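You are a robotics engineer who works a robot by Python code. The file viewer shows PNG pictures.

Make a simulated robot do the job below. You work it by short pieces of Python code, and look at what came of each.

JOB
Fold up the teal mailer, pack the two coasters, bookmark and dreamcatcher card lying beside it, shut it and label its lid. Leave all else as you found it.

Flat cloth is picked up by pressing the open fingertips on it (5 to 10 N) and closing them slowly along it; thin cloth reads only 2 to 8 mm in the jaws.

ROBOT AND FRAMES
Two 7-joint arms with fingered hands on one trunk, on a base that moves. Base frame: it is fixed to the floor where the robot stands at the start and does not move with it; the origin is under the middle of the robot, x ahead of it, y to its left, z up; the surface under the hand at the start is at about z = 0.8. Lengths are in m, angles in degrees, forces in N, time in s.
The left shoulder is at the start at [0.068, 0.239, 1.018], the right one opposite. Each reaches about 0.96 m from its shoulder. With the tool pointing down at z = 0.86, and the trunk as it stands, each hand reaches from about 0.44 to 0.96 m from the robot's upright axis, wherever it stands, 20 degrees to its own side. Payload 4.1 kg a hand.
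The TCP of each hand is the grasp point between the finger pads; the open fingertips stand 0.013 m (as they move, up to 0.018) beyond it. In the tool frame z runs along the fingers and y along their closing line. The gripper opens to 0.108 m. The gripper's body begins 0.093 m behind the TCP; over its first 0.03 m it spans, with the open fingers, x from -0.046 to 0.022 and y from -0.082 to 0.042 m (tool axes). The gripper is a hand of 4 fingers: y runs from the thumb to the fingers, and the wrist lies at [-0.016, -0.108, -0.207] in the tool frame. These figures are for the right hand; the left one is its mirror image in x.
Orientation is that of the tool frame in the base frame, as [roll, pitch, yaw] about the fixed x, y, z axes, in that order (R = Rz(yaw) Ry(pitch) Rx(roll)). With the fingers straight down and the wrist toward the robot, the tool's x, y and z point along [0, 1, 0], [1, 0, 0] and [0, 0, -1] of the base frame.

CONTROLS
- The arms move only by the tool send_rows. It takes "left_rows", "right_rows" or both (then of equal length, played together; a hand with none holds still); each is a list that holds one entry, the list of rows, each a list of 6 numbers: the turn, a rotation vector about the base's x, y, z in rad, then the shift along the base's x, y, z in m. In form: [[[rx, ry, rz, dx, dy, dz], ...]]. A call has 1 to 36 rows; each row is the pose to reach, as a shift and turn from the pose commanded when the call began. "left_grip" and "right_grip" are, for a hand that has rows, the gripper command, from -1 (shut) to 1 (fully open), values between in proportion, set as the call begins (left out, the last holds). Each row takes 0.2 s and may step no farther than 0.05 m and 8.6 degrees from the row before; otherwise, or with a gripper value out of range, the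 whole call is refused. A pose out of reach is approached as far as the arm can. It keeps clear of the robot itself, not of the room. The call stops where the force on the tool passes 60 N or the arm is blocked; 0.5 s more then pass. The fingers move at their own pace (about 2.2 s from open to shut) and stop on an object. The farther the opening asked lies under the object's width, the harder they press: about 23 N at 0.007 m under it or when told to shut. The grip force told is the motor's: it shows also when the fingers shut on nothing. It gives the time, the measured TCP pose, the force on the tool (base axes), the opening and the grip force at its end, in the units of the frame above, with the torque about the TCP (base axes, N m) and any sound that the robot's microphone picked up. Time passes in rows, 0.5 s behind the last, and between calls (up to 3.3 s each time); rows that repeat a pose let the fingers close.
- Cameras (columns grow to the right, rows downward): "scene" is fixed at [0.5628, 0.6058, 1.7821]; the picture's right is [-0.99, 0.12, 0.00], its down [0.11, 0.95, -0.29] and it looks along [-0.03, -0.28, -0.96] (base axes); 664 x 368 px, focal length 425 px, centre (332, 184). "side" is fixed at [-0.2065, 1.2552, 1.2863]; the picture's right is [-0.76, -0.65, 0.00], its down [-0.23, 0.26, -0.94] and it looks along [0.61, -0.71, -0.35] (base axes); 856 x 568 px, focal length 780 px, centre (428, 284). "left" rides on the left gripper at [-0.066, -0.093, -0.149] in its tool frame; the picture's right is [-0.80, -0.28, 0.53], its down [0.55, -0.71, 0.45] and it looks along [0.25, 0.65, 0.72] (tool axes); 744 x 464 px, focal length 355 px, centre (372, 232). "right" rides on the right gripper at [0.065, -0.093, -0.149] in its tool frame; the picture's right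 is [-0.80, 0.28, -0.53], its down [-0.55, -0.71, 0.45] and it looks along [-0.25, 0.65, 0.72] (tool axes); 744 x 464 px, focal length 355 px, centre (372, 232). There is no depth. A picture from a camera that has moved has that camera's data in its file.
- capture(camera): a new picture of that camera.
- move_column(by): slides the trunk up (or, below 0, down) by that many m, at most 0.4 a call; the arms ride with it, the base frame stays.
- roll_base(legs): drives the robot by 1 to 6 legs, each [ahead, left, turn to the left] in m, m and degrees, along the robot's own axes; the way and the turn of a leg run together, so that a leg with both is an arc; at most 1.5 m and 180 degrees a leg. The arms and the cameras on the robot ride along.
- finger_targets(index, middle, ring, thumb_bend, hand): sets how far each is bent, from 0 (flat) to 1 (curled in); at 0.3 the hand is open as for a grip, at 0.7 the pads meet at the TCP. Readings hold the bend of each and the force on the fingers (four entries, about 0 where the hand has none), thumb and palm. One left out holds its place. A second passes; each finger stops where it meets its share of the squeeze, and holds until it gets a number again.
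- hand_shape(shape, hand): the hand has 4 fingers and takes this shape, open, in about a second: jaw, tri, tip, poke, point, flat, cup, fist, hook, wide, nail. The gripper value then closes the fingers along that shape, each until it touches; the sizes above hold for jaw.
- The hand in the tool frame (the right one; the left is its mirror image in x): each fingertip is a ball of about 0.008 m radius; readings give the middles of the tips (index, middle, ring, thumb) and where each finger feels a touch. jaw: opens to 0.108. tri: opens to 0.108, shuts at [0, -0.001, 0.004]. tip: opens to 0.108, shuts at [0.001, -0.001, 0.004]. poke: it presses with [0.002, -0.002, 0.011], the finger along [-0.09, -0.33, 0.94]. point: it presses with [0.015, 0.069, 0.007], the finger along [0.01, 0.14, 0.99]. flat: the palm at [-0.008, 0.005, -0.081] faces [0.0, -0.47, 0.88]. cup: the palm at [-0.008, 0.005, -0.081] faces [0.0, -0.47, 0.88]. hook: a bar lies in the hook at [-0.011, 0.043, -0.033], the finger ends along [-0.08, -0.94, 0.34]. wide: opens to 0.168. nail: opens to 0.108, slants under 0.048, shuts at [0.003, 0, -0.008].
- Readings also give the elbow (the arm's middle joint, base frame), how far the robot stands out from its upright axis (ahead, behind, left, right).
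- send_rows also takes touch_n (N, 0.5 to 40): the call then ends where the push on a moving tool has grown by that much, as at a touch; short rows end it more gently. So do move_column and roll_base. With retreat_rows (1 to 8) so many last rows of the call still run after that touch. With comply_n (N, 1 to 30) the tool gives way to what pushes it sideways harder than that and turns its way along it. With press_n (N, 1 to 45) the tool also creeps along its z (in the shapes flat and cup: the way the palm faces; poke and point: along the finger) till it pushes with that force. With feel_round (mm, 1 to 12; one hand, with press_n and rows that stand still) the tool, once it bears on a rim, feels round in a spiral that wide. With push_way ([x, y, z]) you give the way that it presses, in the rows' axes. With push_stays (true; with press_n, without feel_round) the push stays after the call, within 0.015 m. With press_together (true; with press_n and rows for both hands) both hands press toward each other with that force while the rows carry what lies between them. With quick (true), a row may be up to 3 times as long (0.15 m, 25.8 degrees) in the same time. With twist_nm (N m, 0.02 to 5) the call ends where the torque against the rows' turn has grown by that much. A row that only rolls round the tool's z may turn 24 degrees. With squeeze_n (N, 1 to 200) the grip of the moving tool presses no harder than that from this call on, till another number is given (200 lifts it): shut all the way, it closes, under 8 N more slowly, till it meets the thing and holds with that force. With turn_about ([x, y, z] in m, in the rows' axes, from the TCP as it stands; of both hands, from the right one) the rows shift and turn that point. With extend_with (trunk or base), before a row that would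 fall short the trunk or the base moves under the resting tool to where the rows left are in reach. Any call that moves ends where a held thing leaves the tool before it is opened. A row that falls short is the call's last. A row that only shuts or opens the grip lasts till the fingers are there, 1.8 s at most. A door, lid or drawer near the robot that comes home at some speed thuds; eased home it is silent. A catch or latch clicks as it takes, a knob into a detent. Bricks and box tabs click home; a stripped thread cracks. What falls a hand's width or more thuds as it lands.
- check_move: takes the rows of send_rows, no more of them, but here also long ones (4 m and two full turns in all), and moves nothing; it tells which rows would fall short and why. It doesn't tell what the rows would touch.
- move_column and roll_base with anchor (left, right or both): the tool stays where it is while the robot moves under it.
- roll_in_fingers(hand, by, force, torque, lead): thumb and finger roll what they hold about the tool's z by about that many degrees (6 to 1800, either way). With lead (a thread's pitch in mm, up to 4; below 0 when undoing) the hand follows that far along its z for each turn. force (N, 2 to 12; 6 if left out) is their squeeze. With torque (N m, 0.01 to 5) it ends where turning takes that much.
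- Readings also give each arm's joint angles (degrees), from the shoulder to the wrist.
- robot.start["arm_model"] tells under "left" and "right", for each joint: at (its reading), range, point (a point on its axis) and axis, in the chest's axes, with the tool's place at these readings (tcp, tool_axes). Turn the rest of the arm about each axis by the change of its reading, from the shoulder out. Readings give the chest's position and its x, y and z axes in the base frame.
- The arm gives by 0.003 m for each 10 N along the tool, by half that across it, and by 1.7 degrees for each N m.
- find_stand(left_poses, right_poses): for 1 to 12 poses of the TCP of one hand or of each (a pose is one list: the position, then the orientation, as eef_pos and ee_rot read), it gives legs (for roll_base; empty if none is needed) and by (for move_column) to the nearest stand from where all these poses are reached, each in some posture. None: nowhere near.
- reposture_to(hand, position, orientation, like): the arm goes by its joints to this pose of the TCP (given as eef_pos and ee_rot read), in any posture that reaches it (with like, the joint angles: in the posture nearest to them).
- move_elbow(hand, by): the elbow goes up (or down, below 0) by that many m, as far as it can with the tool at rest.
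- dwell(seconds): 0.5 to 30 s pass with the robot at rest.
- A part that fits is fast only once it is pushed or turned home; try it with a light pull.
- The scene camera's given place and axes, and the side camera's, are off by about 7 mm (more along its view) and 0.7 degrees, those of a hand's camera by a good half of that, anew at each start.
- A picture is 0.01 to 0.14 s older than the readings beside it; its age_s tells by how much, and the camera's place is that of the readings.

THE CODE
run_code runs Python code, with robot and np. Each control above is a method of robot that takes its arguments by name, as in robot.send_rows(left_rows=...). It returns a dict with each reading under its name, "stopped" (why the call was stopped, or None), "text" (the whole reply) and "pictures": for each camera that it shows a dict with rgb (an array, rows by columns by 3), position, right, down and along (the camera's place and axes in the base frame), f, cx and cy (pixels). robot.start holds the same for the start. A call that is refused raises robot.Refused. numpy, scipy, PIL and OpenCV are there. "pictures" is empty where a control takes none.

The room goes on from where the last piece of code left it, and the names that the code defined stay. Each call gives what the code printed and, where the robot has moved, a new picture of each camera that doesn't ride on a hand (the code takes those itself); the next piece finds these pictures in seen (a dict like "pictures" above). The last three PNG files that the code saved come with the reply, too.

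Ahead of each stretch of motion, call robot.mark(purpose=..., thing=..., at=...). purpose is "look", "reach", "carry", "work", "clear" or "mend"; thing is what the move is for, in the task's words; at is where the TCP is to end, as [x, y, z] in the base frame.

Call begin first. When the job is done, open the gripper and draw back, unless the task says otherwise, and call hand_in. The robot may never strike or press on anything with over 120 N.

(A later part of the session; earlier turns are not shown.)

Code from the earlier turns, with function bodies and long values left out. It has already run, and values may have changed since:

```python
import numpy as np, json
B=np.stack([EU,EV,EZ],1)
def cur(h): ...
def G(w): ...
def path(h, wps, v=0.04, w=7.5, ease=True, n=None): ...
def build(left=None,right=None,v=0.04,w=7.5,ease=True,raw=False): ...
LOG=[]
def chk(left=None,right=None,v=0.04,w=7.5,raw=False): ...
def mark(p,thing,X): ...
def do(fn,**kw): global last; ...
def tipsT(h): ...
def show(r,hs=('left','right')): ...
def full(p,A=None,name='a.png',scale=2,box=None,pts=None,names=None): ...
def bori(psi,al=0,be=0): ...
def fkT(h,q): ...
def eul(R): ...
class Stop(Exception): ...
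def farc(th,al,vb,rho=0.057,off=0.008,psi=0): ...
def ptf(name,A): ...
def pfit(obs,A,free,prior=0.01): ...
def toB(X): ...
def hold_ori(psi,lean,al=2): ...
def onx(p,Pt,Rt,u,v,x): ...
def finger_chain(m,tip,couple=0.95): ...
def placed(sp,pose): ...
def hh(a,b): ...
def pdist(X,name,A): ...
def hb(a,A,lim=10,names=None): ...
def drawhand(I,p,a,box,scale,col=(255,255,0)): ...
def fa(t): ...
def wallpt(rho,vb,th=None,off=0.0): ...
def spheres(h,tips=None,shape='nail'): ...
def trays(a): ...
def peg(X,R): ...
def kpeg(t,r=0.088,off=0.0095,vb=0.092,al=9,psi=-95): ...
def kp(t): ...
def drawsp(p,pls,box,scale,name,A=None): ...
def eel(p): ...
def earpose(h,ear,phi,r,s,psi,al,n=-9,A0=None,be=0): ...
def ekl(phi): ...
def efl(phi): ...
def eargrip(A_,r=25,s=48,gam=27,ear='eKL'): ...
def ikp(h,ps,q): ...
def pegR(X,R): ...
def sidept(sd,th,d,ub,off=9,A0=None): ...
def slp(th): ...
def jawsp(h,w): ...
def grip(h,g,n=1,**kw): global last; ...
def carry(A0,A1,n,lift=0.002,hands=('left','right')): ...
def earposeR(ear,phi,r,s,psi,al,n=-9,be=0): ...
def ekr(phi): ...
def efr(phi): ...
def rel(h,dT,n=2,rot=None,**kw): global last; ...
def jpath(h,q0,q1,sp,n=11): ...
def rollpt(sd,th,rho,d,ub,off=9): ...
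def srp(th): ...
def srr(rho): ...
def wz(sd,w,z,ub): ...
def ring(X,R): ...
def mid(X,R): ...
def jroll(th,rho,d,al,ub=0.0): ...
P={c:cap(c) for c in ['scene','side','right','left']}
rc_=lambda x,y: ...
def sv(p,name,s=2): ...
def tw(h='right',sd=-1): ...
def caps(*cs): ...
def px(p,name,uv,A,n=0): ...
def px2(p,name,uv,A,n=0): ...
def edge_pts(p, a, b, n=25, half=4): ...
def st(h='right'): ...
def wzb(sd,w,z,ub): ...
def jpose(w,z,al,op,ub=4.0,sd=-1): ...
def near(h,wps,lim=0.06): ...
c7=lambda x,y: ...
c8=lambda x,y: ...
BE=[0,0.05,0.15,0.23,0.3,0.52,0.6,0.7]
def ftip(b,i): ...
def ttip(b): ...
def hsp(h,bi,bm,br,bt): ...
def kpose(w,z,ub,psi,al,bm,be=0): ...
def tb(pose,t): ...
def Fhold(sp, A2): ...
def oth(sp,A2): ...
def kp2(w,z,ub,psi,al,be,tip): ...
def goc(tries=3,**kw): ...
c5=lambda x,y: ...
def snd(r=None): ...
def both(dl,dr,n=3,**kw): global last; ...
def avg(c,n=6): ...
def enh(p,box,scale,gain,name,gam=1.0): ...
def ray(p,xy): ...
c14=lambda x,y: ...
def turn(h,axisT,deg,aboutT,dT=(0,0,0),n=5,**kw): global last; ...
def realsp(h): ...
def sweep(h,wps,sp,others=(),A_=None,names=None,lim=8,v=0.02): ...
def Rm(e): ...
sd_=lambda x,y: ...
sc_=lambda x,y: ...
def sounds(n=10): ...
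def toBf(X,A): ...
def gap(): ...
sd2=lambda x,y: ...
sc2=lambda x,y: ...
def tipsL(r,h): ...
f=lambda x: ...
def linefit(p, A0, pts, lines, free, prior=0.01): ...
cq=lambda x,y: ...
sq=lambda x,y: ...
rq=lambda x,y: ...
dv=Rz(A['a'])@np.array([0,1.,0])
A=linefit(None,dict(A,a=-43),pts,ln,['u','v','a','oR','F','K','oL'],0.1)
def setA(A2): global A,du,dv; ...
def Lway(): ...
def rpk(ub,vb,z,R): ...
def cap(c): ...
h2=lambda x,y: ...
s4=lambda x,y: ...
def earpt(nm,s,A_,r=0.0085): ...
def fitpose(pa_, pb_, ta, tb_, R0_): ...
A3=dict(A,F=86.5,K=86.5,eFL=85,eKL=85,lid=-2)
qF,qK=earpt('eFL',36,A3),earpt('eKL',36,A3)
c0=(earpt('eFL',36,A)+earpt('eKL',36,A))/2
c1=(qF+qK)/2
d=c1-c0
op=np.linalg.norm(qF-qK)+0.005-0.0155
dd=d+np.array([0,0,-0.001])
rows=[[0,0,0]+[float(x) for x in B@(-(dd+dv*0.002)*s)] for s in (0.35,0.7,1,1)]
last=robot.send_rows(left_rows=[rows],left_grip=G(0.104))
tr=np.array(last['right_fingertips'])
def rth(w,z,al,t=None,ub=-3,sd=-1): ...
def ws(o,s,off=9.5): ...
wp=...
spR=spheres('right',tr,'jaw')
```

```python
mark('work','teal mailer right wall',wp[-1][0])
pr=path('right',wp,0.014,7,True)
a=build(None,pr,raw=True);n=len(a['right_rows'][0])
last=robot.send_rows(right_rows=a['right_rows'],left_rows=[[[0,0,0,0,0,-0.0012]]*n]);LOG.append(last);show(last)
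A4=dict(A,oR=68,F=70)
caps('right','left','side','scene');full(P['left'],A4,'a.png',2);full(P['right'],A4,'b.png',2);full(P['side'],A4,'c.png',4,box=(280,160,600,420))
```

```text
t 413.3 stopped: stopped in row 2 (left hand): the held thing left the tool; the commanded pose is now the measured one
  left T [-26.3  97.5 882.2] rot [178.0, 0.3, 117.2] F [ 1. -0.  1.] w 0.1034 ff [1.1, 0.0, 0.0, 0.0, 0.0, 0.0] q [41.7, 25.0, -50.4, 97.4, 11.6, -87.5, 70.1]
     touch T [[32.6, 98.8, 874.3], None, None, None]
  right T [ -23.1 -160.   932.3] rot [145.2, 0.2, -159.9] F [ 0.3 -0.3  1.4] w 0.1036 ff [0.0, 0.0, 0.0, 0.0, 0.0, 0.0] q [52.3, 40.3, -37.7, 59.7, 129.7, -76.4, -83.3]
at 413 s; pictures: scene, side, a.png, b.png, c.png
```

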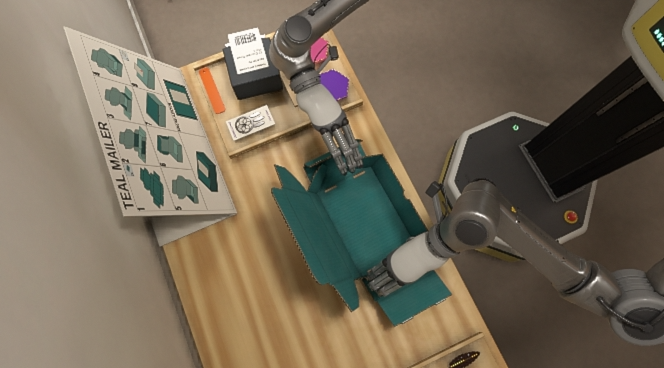

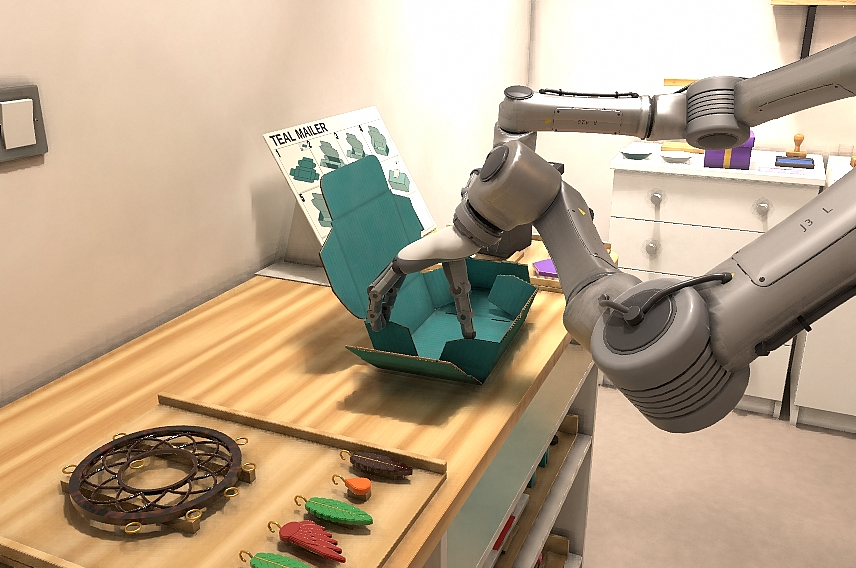

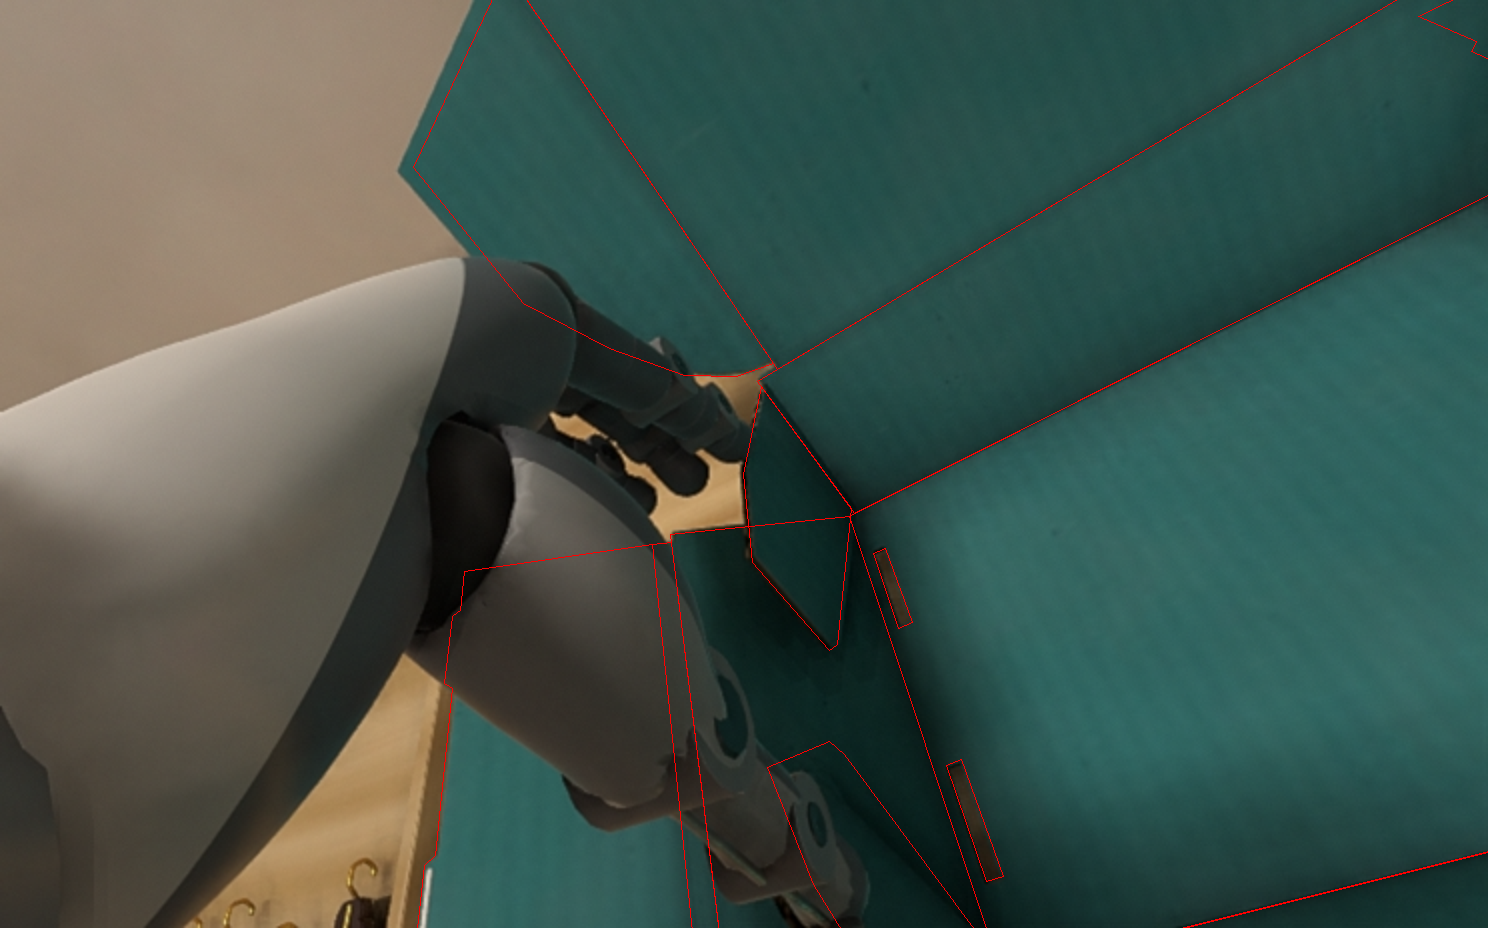

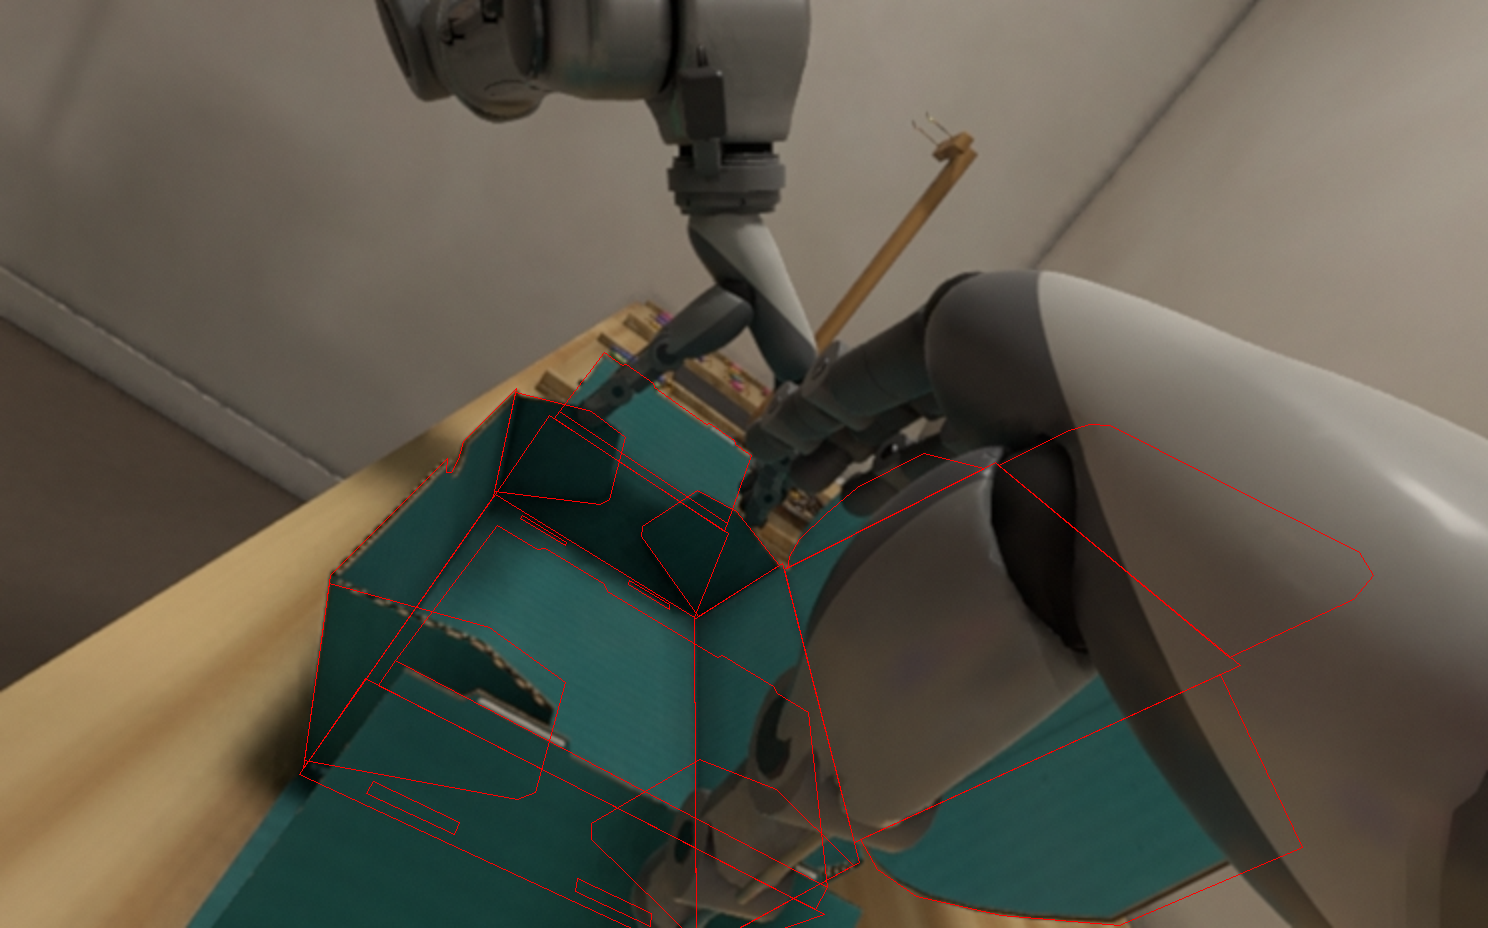

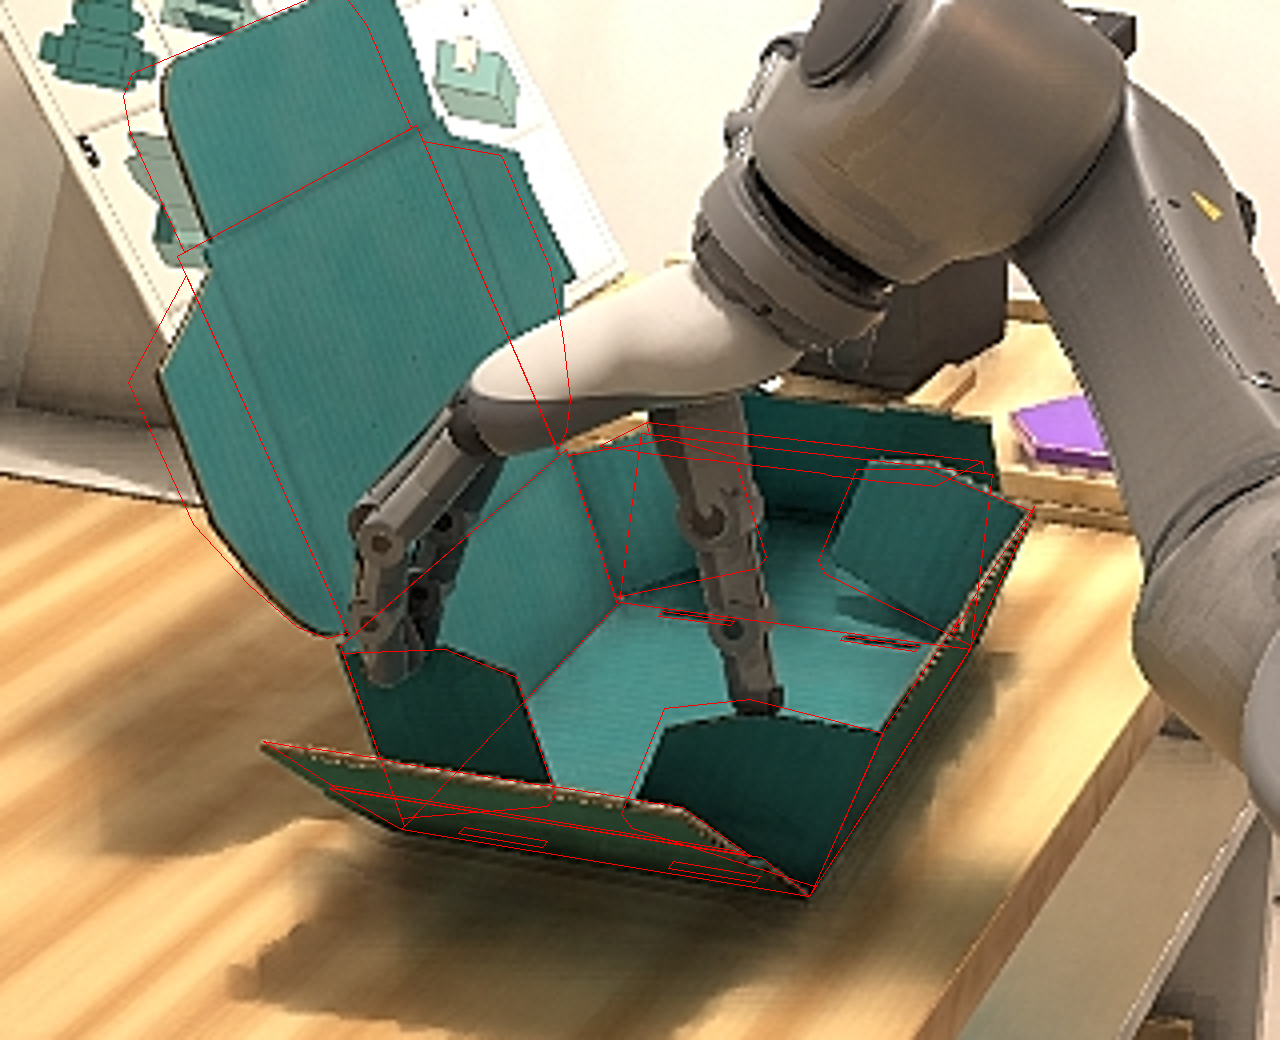

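```python
do('finger_targets',hand='left',thumb_bend=0.0)
print(last['left_bend'],[toB(x)*1000 for x in tipsT('left')[[0,3]]])
pr=path('right',wp,0.014,7,True)
a=build(None,pr,raw=True);n=len(a['right_rows'][0])
last=robot.send_rows(right_rows=a['right_rows'],left_rows=[[[0,0,0,0,0,-0.0028]]*n]);LOG.append(last);show(last)
print(last['left_bend'],[toB(x)*1000 for x in tipsT('left')[[0,3]]])
caps('right','left','side','scene');full(P['left'],A4,'a.png',2);full(P['right'],A4,'b.png',2);full(P['side'],A4,'c.png',4,box=(280,160,600,420))
```

```text
t 414.2 stopped: None
  left T [-26.5  97.4 882.4] rot [178.0, 0.3, 117.2] F [ 0.4 -0.5  1.5] w 0.1294 ff [0.9, 0.0, 0.0, 0.0, 0.0, 0.0] q [41.7, 24.9, -50.4, 97.4, 11.7, -87.6, 70.0]
     touch T [[31.0, 98.8, 874.2], None, None, None]
  right T [ -23.1 -160.2  932.4] rot [145.2, 0.2, -159.9] F [0.7 0.3 0.4] w 0.1036 ff [0.0, 0.0, 0.0, 0.1, 0.1, 0.0] q [52.3, 40.3, -37.7, 59.7, 129.8, -76.4, -83.4]
[0.31, 0.31, 0.32, 0.03] [array([ 64.70340877, 120.15856715, 880.7528542 ]), array([-79.83536578, 121.25936206, 888.15764335])]
t 417.6 stopped: None
  left T [-26.4  96.7 878.5] rot [178.1, 0.3, 117.3] F [-0.4 -0.6 -0.2] w 0.1294 ff [0.0, 0.3, 0.0, 0.0, 0.1, 0.0] q [41.5, 24.8, -50.6, 96.8, 11.4, -87.1, 70.1]
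     touch T [None, [34.7, 111.2, 874.8], None, None]
  right T [ -25.6 -114.5  877.7] rot [145.1, 0.1, -159.8] F [-0.6 -0.5  0.6] w 0.0994 ff [0.0, 0.0, 0.0, 0.0, 0.5, 0.1] q [51.1, 33.4, -38.6, 54.9, 126.5, -73.9, -87.4]
     touch T [None, None, None, [-16.6, -154.3, 840.6]]
[0.32, 0.31, 0.32, 0.0] [array([ 63.99722017, 118.301114  , 876.32359328]), array([-80.09992791, 120.31882382, 884.89218501])]
at 419 s; pictures: scene, side, a.png, b.png, c.png
```

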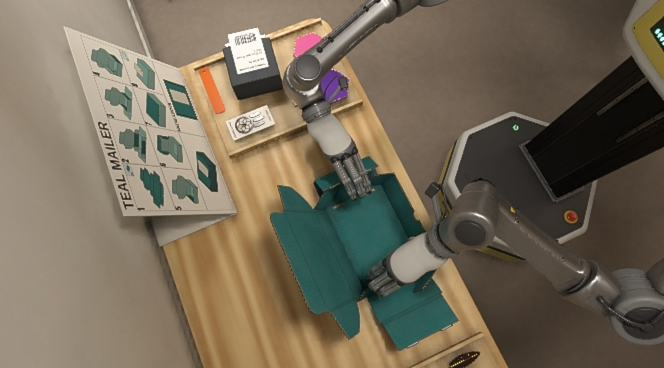

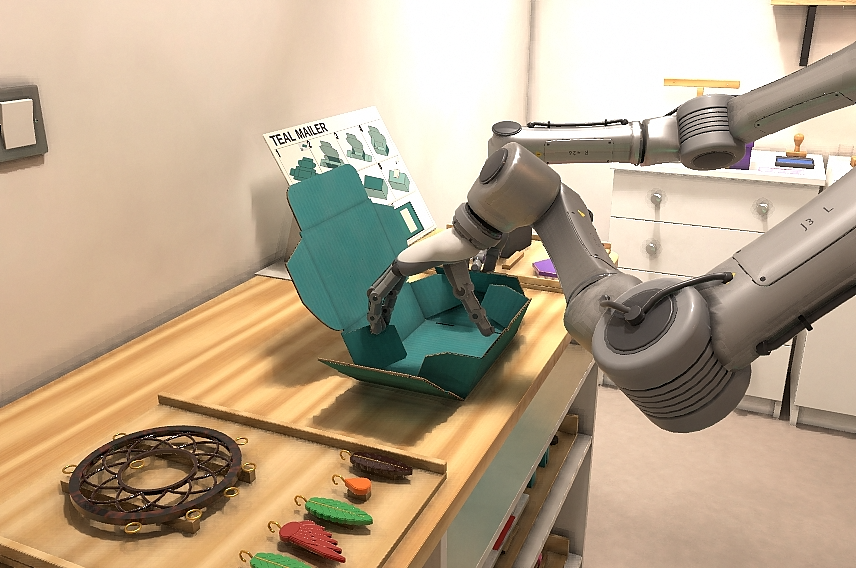

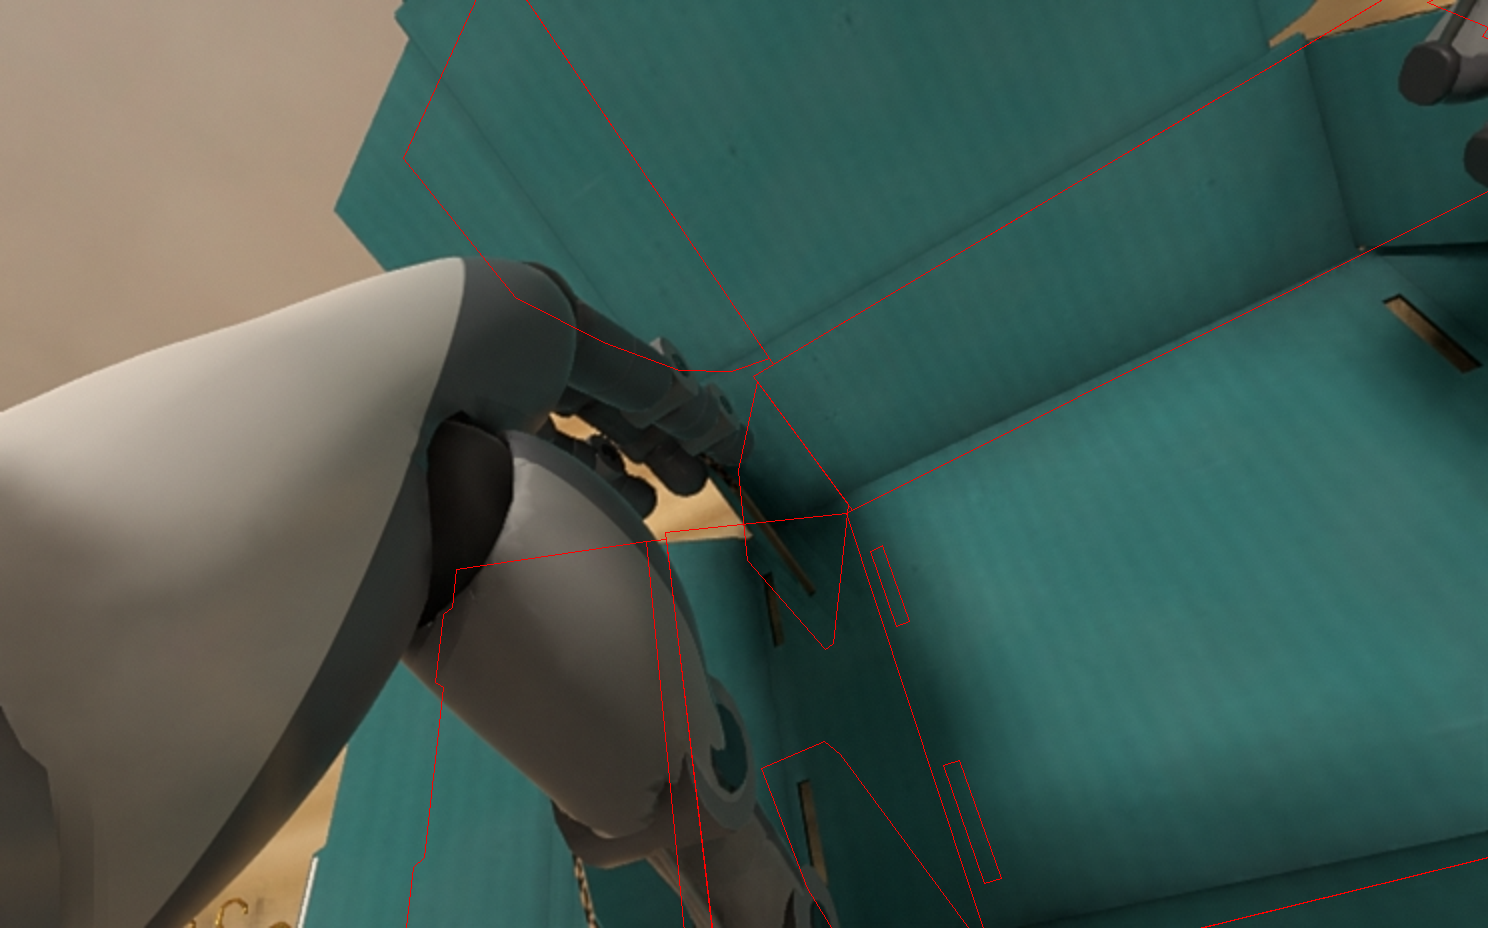

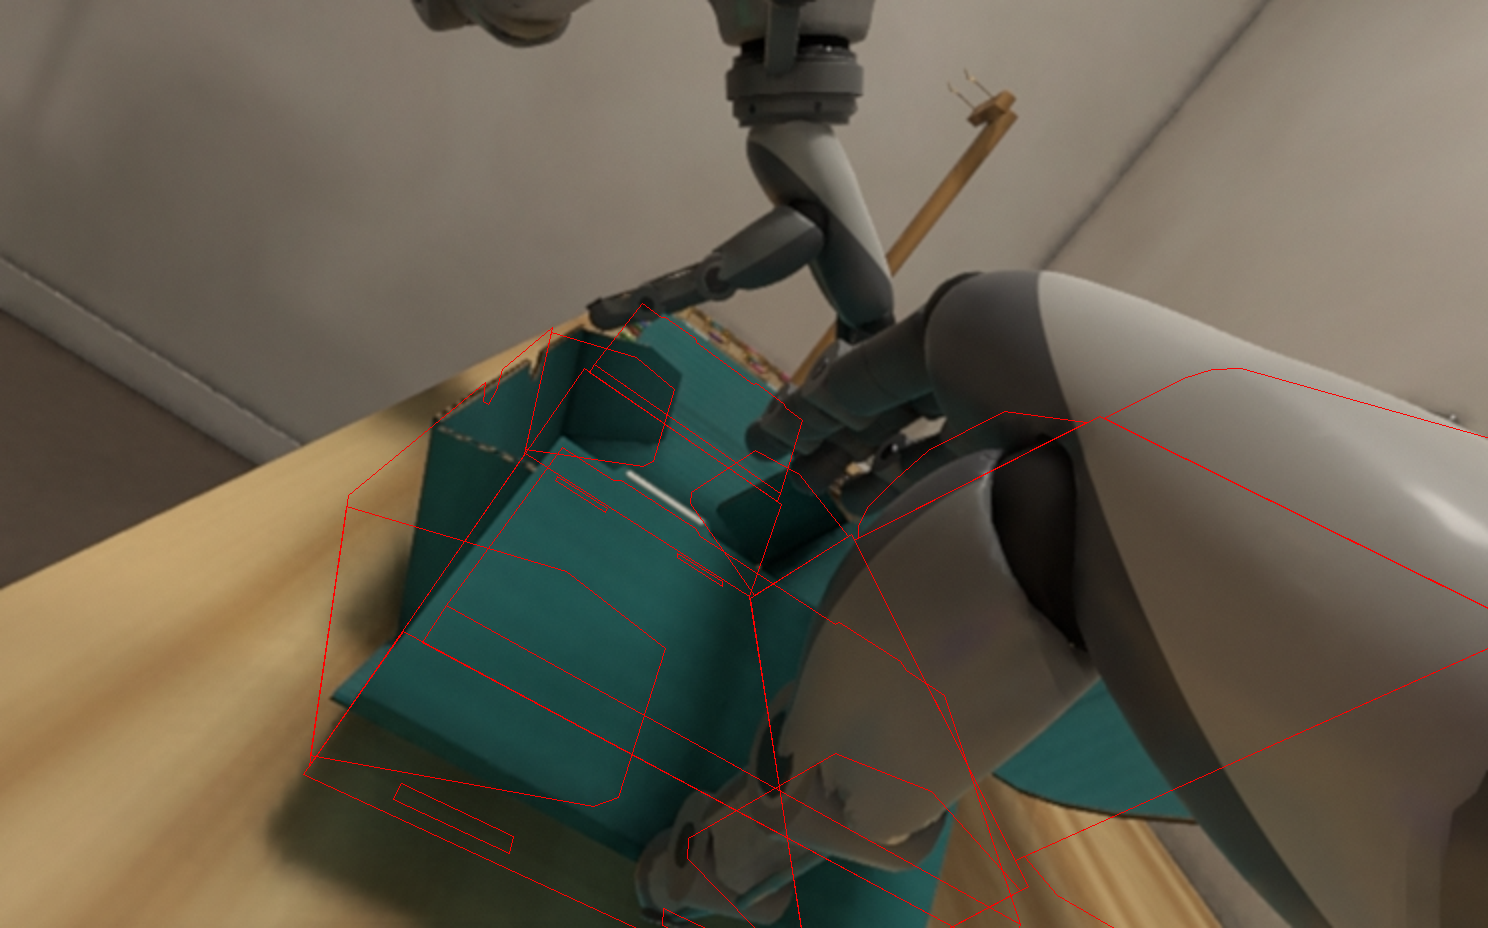

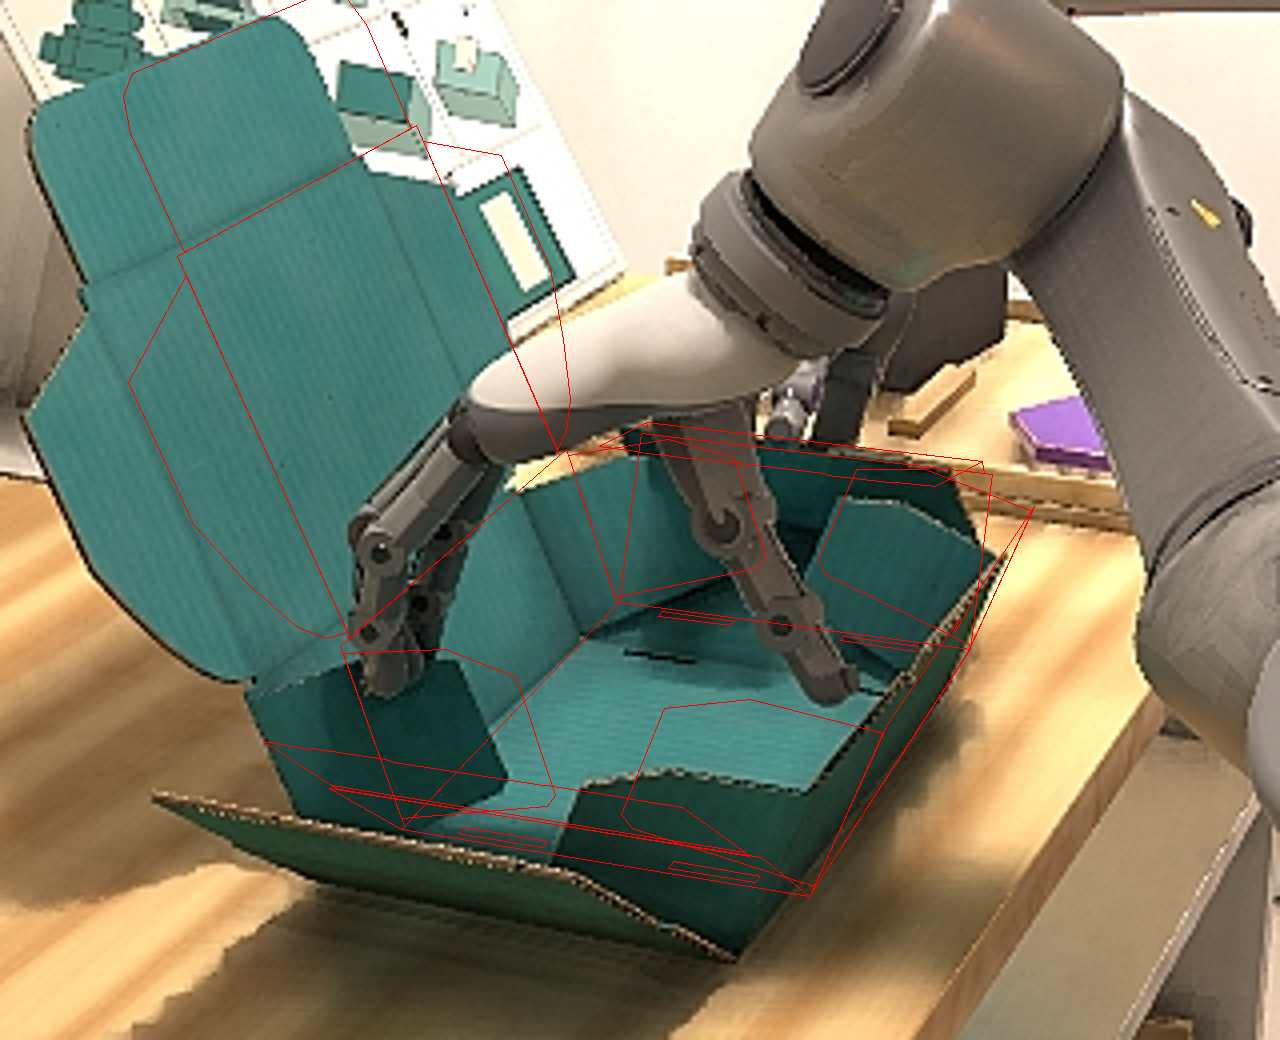

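```python
print(BE)
def ang(R):
    y=R[:,1];z=R[:,2];psi=np.degrees(np.arctan2(y[1],y[0]));al=np.degrees(np.arcsin(y[2]));be=np.degrees(np.arcsin(R[2,0]))
    return round(psi),round(al),round(be)
ii=lambda x:[int(round(float(a))) for a in x]
for i in range(108,136):
    r=LOG[i];t,p,R=tipsL(r,'right');tl,pl_,Rl=tipsL(r,'left')
    print(i,'R',ang(R),r['right_bend'],'tips',[ii((x-[0,0,0.801])*1000) for x in t],r['right_finger forces'][:5])
print('L',ang(Rl),[ii((x-[0,0,0.801])*1000) for x in tl])
```

```text
[0, 0.05, 0.15, 0.23, 0.3, 0.52, 0.6, 0.7]
108 R (84, 19, 0) [0.52, 0.52, 0.52, 0.52] tips [[-137, -26, 74], [-119, -27, 74], [-101, -30, 78], [-131, -87, 55]] [0.0, 2.5, 0.1, 0.0, 0.0]
109 R (84, 19, 0) [0.55, 0.54, 0.59, 0.56] tips [[-138, -33, 78], [-119, -34, 78], [-103, -43, 81], [-133, -87, 60]] [0.0, 1.7, 0.1, 0.1, 0.4]
110 R (84, 20, 0) [0.53, 0.53, 0.53, 0.54] tips [[-136, -30, 72], [-117, -33, 72], [-100, -35, 75], [-130, -88, 52]] [0.0, 1.9, 0.0, 0.0, 0.0]
111 R (84, 20, 0) [0.54, 0.54, 0.53, 0.54] tips [[-137, -32, 70], [-119, -33, 70], [-100, -36, 74], [-130, -89, 50]] [0.1, 2.8, 0.1, 0.0, 0.0]
112 R (84, 20, 0) [0.54, 0.54, 0.53, 0.54] tips [[-139, -33, 65], [-120, -35, 65], [-103, -37, 68], [-133, -90, 45]] [0.7, 6.4, 0.1, 0.0, 0.1]
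113 R (85, 15, 0) [0.54, 0.53, 0.57, 0.55] tips [[-136, -32, 63], [-119, -32, 65], [-102, -41, 67], [-132, -85, 50]] [9.1, 6.5, 2.5, 0.1, 1.0]
114 R (86, 24, 0) [0.54, 0.55, 0.54, 0.54] tips [[-136, -33, 76], [-117, -35, 76], [-101, -36, 80], [-128, -89, 53]] [0.1, 0.9, 0.1, 0.0, 1.0]
115 R (86, 24, 0) [0.54, 0.54, 0.54, 0.54] tips [[-138, -33, 78], [-120, -33, 78], [-103, -36, 82], [-133, -88, 55]] [0.0, 1.2, 0.1, 0.0, 1.1]
116 R (86, 24, 0) [0.15, 0.48, 0.52, 0.49] tips [[-137, 15, 110], [-121, -25, 78], [-102, -34, 83], [-131, -88, 54]] [0.0, 1.1, 0.0, 0.0, 0.6]
117 R (89, 23, -1) [0.15, 0.46, 0.51, 0.49] tips [[-147, 13, 110], [-131, -25, 79], [-109, -34, 84], [-135, -89, 55]] [0.0, 1.0, 0.0, 0.1, 0.0]
118 R (108, 19, -12) [0.15, 0.51, 0.51, 0.49] tips [[-213, 9, 105], [-179, -30, 81], [-160, -27, 90], [-166, -88, 61]] [0.0, 1.1, 0.1, 0.0, 0.1]
119 R (109, 5, -16) [0.15, 0.52, 0.51, 0.49] tips [[-226, 16, 78], [-188, -27, 68], [-171, -21, 78], [-174, -87, 62]] [0.0, 4.3, 0.0, 0.0, 0.1]
120 R (109, 5, -16) [0.41, 0.51, 0.51, 0.51] tips [[-208, -19, 64], [-191, -27, 68], [-173, -22, 78], [-176, -85, 63]] [1.1, 1.5, 0.0, 0.0, 0.2]
121 R (107, 5, -10) [0.33, 0.51, 0.51, 0.52] tips [[-208, -8, 59], [-186, -28, 58], [-167, -23, 66], [-173, -86, 53]] [0.3, 1.8, 0.0, 0.1, 0.0]
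122 R (107, 5, -10) [0.32, 0.55, 0.57, 0.63] tips [[-206, -8, 56], [-180, -34, 55], [-163, -30, 64], [-176, -78, 53]] [0.8, 2.0, 0.0, 0.1, 5.3]
123 R (107, 5, -10) [0.32, 0.56, 0.57, 0.61] tips [[-207, -4, 55], [-179, -31, 55], [-164, -27, 62], [-174, -81, 49]] [0.4, 1.4, 0.0, 0.0, 1.5]
124 R (107, 5, -10) [0.31, 0.58, 0.64, 0.6] tips [[-209, -3, 56], [-180, -37, 52], [-163, -39, 60], [-176, -81, 50]] [0.0, 1.9, 0.0, 0.1, 3.9]
125 R (105, 2, -4) [0.3, 0.6, 0.64, 0.6] tips [[-204, -1, 41], [-176, -38, 37], [-160, -39, 44], [-176, -82, 38]] [0.3, 1.2, 0.0, 0.0, 0.9]
126 R (104, 1, -3) [0.33, 0.61, 0.64, 0.61] tips [[-204, -9, 38], [-178, -43, 37], [-160, -42, 43], [-178, -79, 39]] [1.3, 1.8, 0.0, 0.1, 3.6]
127 R (104, 1, -3) [0.33, 0.61, 0.64, 0.62] tips [[-204, -10, 34], [-178, -45, 33], [-161, -43, 39], [-178, -79, 37]] [1.1, 2.5, 0.1, 0.0, 2.3]
128 R (104, 1, -3) [0.32, 0.67, 0.72, 0.64] tips [[-205, -8, 33], [-176, -50, 34], [-157, -54, 41], [-179, -80, 33]] [0.1, 4.0, 7.5, 0.0, 9.1]
129 R (104, 1, -4) [0.32, 0.68, 0.72, 0.64] tips [[-204, -9, 30], [-175, -50, 32], [-156, -54, 39], [-177, -81, 30]] [0.1, 7.2, 1.4, 0.0, 3.0]
130 R (104, 1, -3) [0.32, 0.69, 0.72, 0.66] tips [[-203, -9, 32], [-174, -52, 31], [-155, -55, 40], [-176, -81, 30]] [0.1, 5.1, 1.7, 0.0, 4.5]
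131 R (104, 1, -3) [0.32, 0.69, 0.72, 0.66] tips [[-202, -9, 32], [-173, -52, 34], [-154, -55, 40], [-176, -82, 30]] [0.1, 5.9, 1.1, 0.0, 4.7]
132 R (104, 1, -3) [0.32, 0.7, 0.72, 0.62] tips [[-203, -6, 30], [-174, -51, 32], [-157, -54, 36], [-175, -80, 30]] [0.0, 5.2, 0.9, 0.0, 3.9]
133 R (104, 1, -3) [0.32, 0.7, 0.73, 0.68] tips [[-204, -8, 30], [-174, -53, 32], [-154, -56, 39], [-177, -79, 28]] [0.2, 8.0, 4.4, 0.1, 12.6]
134 R (105, 1, -3) [0.32, 0.71, 0.73, 0.68] tips [[-205, -8, 30], [-173, -52, 34], [-152, -57, 40], [-179, -78, 30]] [0.1, 7.1, 8.7, 0.0, 17.6]
135 R (104, 1, -3) [0.26, 0.65, 0.65, 0.64] tips [[-208, 0, 34], [-175, -44, 35], [-155, -42, 36], [-178, -82, 30]] [0.5, 1.3, 0.0, 0.1, 1.6]
L (-62, 0, 26) [[-71, 101, 14], [-59, 109, 25], [-45, 116, 34], [-73, 117, 19]]
at 419 s; pictures: none, as the robot has not moved
```

```python
PR,PL,PS,PD=P['right'],P['left'],P['scene'],P['side']
d4=lambda x,y:np.array([280+x/4,160+y/4])
pts=[('base',(38.5,-106.5),0,h2(1432,333),PL),('K',(142.5,-110.5),1.5,h2(1303,36),PL),('dL',(259,162),0,h2(335,210),PL),('base',(38.5,106.5),0,h2(773,610),PL),('eKL',(79,179),0,h2(812,596),PL),
('F',(-142.5,-110.5),0,h2(435,422),PR),('F',(-142.5,110.5),0,h2(583,328),PR),('iR',(-67.5,-256.5),0,h2(562,437),PR),('iR',(-38,-257.8),0,h2(665,497),PR),('oR',(-74,-183),0,h2(332,697),PR),('iL',(-67.5,256.5),0,h2(660,312),PR),
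('oL',(-74,113),-1.5,d4(738,962),PD),('iL',(67.5,256.5),0,d4(153,795),PD),('iL',(-67.5,256.5),0,d4(572,875),PD),('F',(-142.5,110.5),0,d4(806,793),PD),('K',(142.5,110.5),0,d4(247,692),PD),('dL',(259,162),0,d4(25,415),PD),('eKL',(124,180),0,d4(466,662),PD),('eFL',(-124,180),0,d4(580,790),PD),('eFR',(-124,-180),0,d4(845,500),PD),('base',(38.5,-106.5),0,d4(660,656),PD)]
A1=linefit(None,dict(A,F=68,K=60,oR=45,v=0.015,eKL=95),pts,[],['u','v','a','F','K','oL','oR','iR','eFL','eKL','eFR','lid'],0.03)
setA(A1);full(PR,A,'a.png',2);full(PL,A,'b.png',2);full(PD,A,'c.png',4,box=(280,160,600,420))
print([toBf(x,A) for x in tipsT('right')],[toBf(x,A) for x in tipsT('left')])
```

```text
{'u': np.float64(-21.3), 'v': np.float64(23.2), 'a': np.float64(0.7), 'F': np.float64(70.2), 'K': np.float64(64.8), 'oL': np.float64(35.5), 'oR': np.float64(27.7), 'iR': np.float64(56.8), 'eFL': np.float64(59.6), 'eKL': np.float64(118.4), 'eFR': np.float64(74.9), 'lid': np.float64(2.2)} res [ 0.6  3.3  3.2  0.4 -0.5 -0.   1.1  1.   0.   0.1  0.2 -0.4  1.  -1.9
  0.2  0.   0.7  2.2  0.5 -0.   1.9 -1.6 -0.9  0.9 -0.5  0.2 -0.   0.4
  1.3 -1.5 -0.8  0.5 -0.4  0.8 -2.4 -0.2  0.3 -0.1 -0.2 -0.4  0.4  1. ]
[array([-16.8,  27.1, 108.3]), array([  1.4,  28.3, 109.5]), array([ 18.4,  27.3, 112.7]), array([  3.6, -70.7,  41.2])] [array([ 56.1, 186.9,  75.3]), array([ 53.8, 206.4,  75.5]), array([ 50.1, 223.1,  79.8]), array([-87.9, 182. ,  83.9])]
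at 419 s; pictures: a.png, b.png, c.png
```

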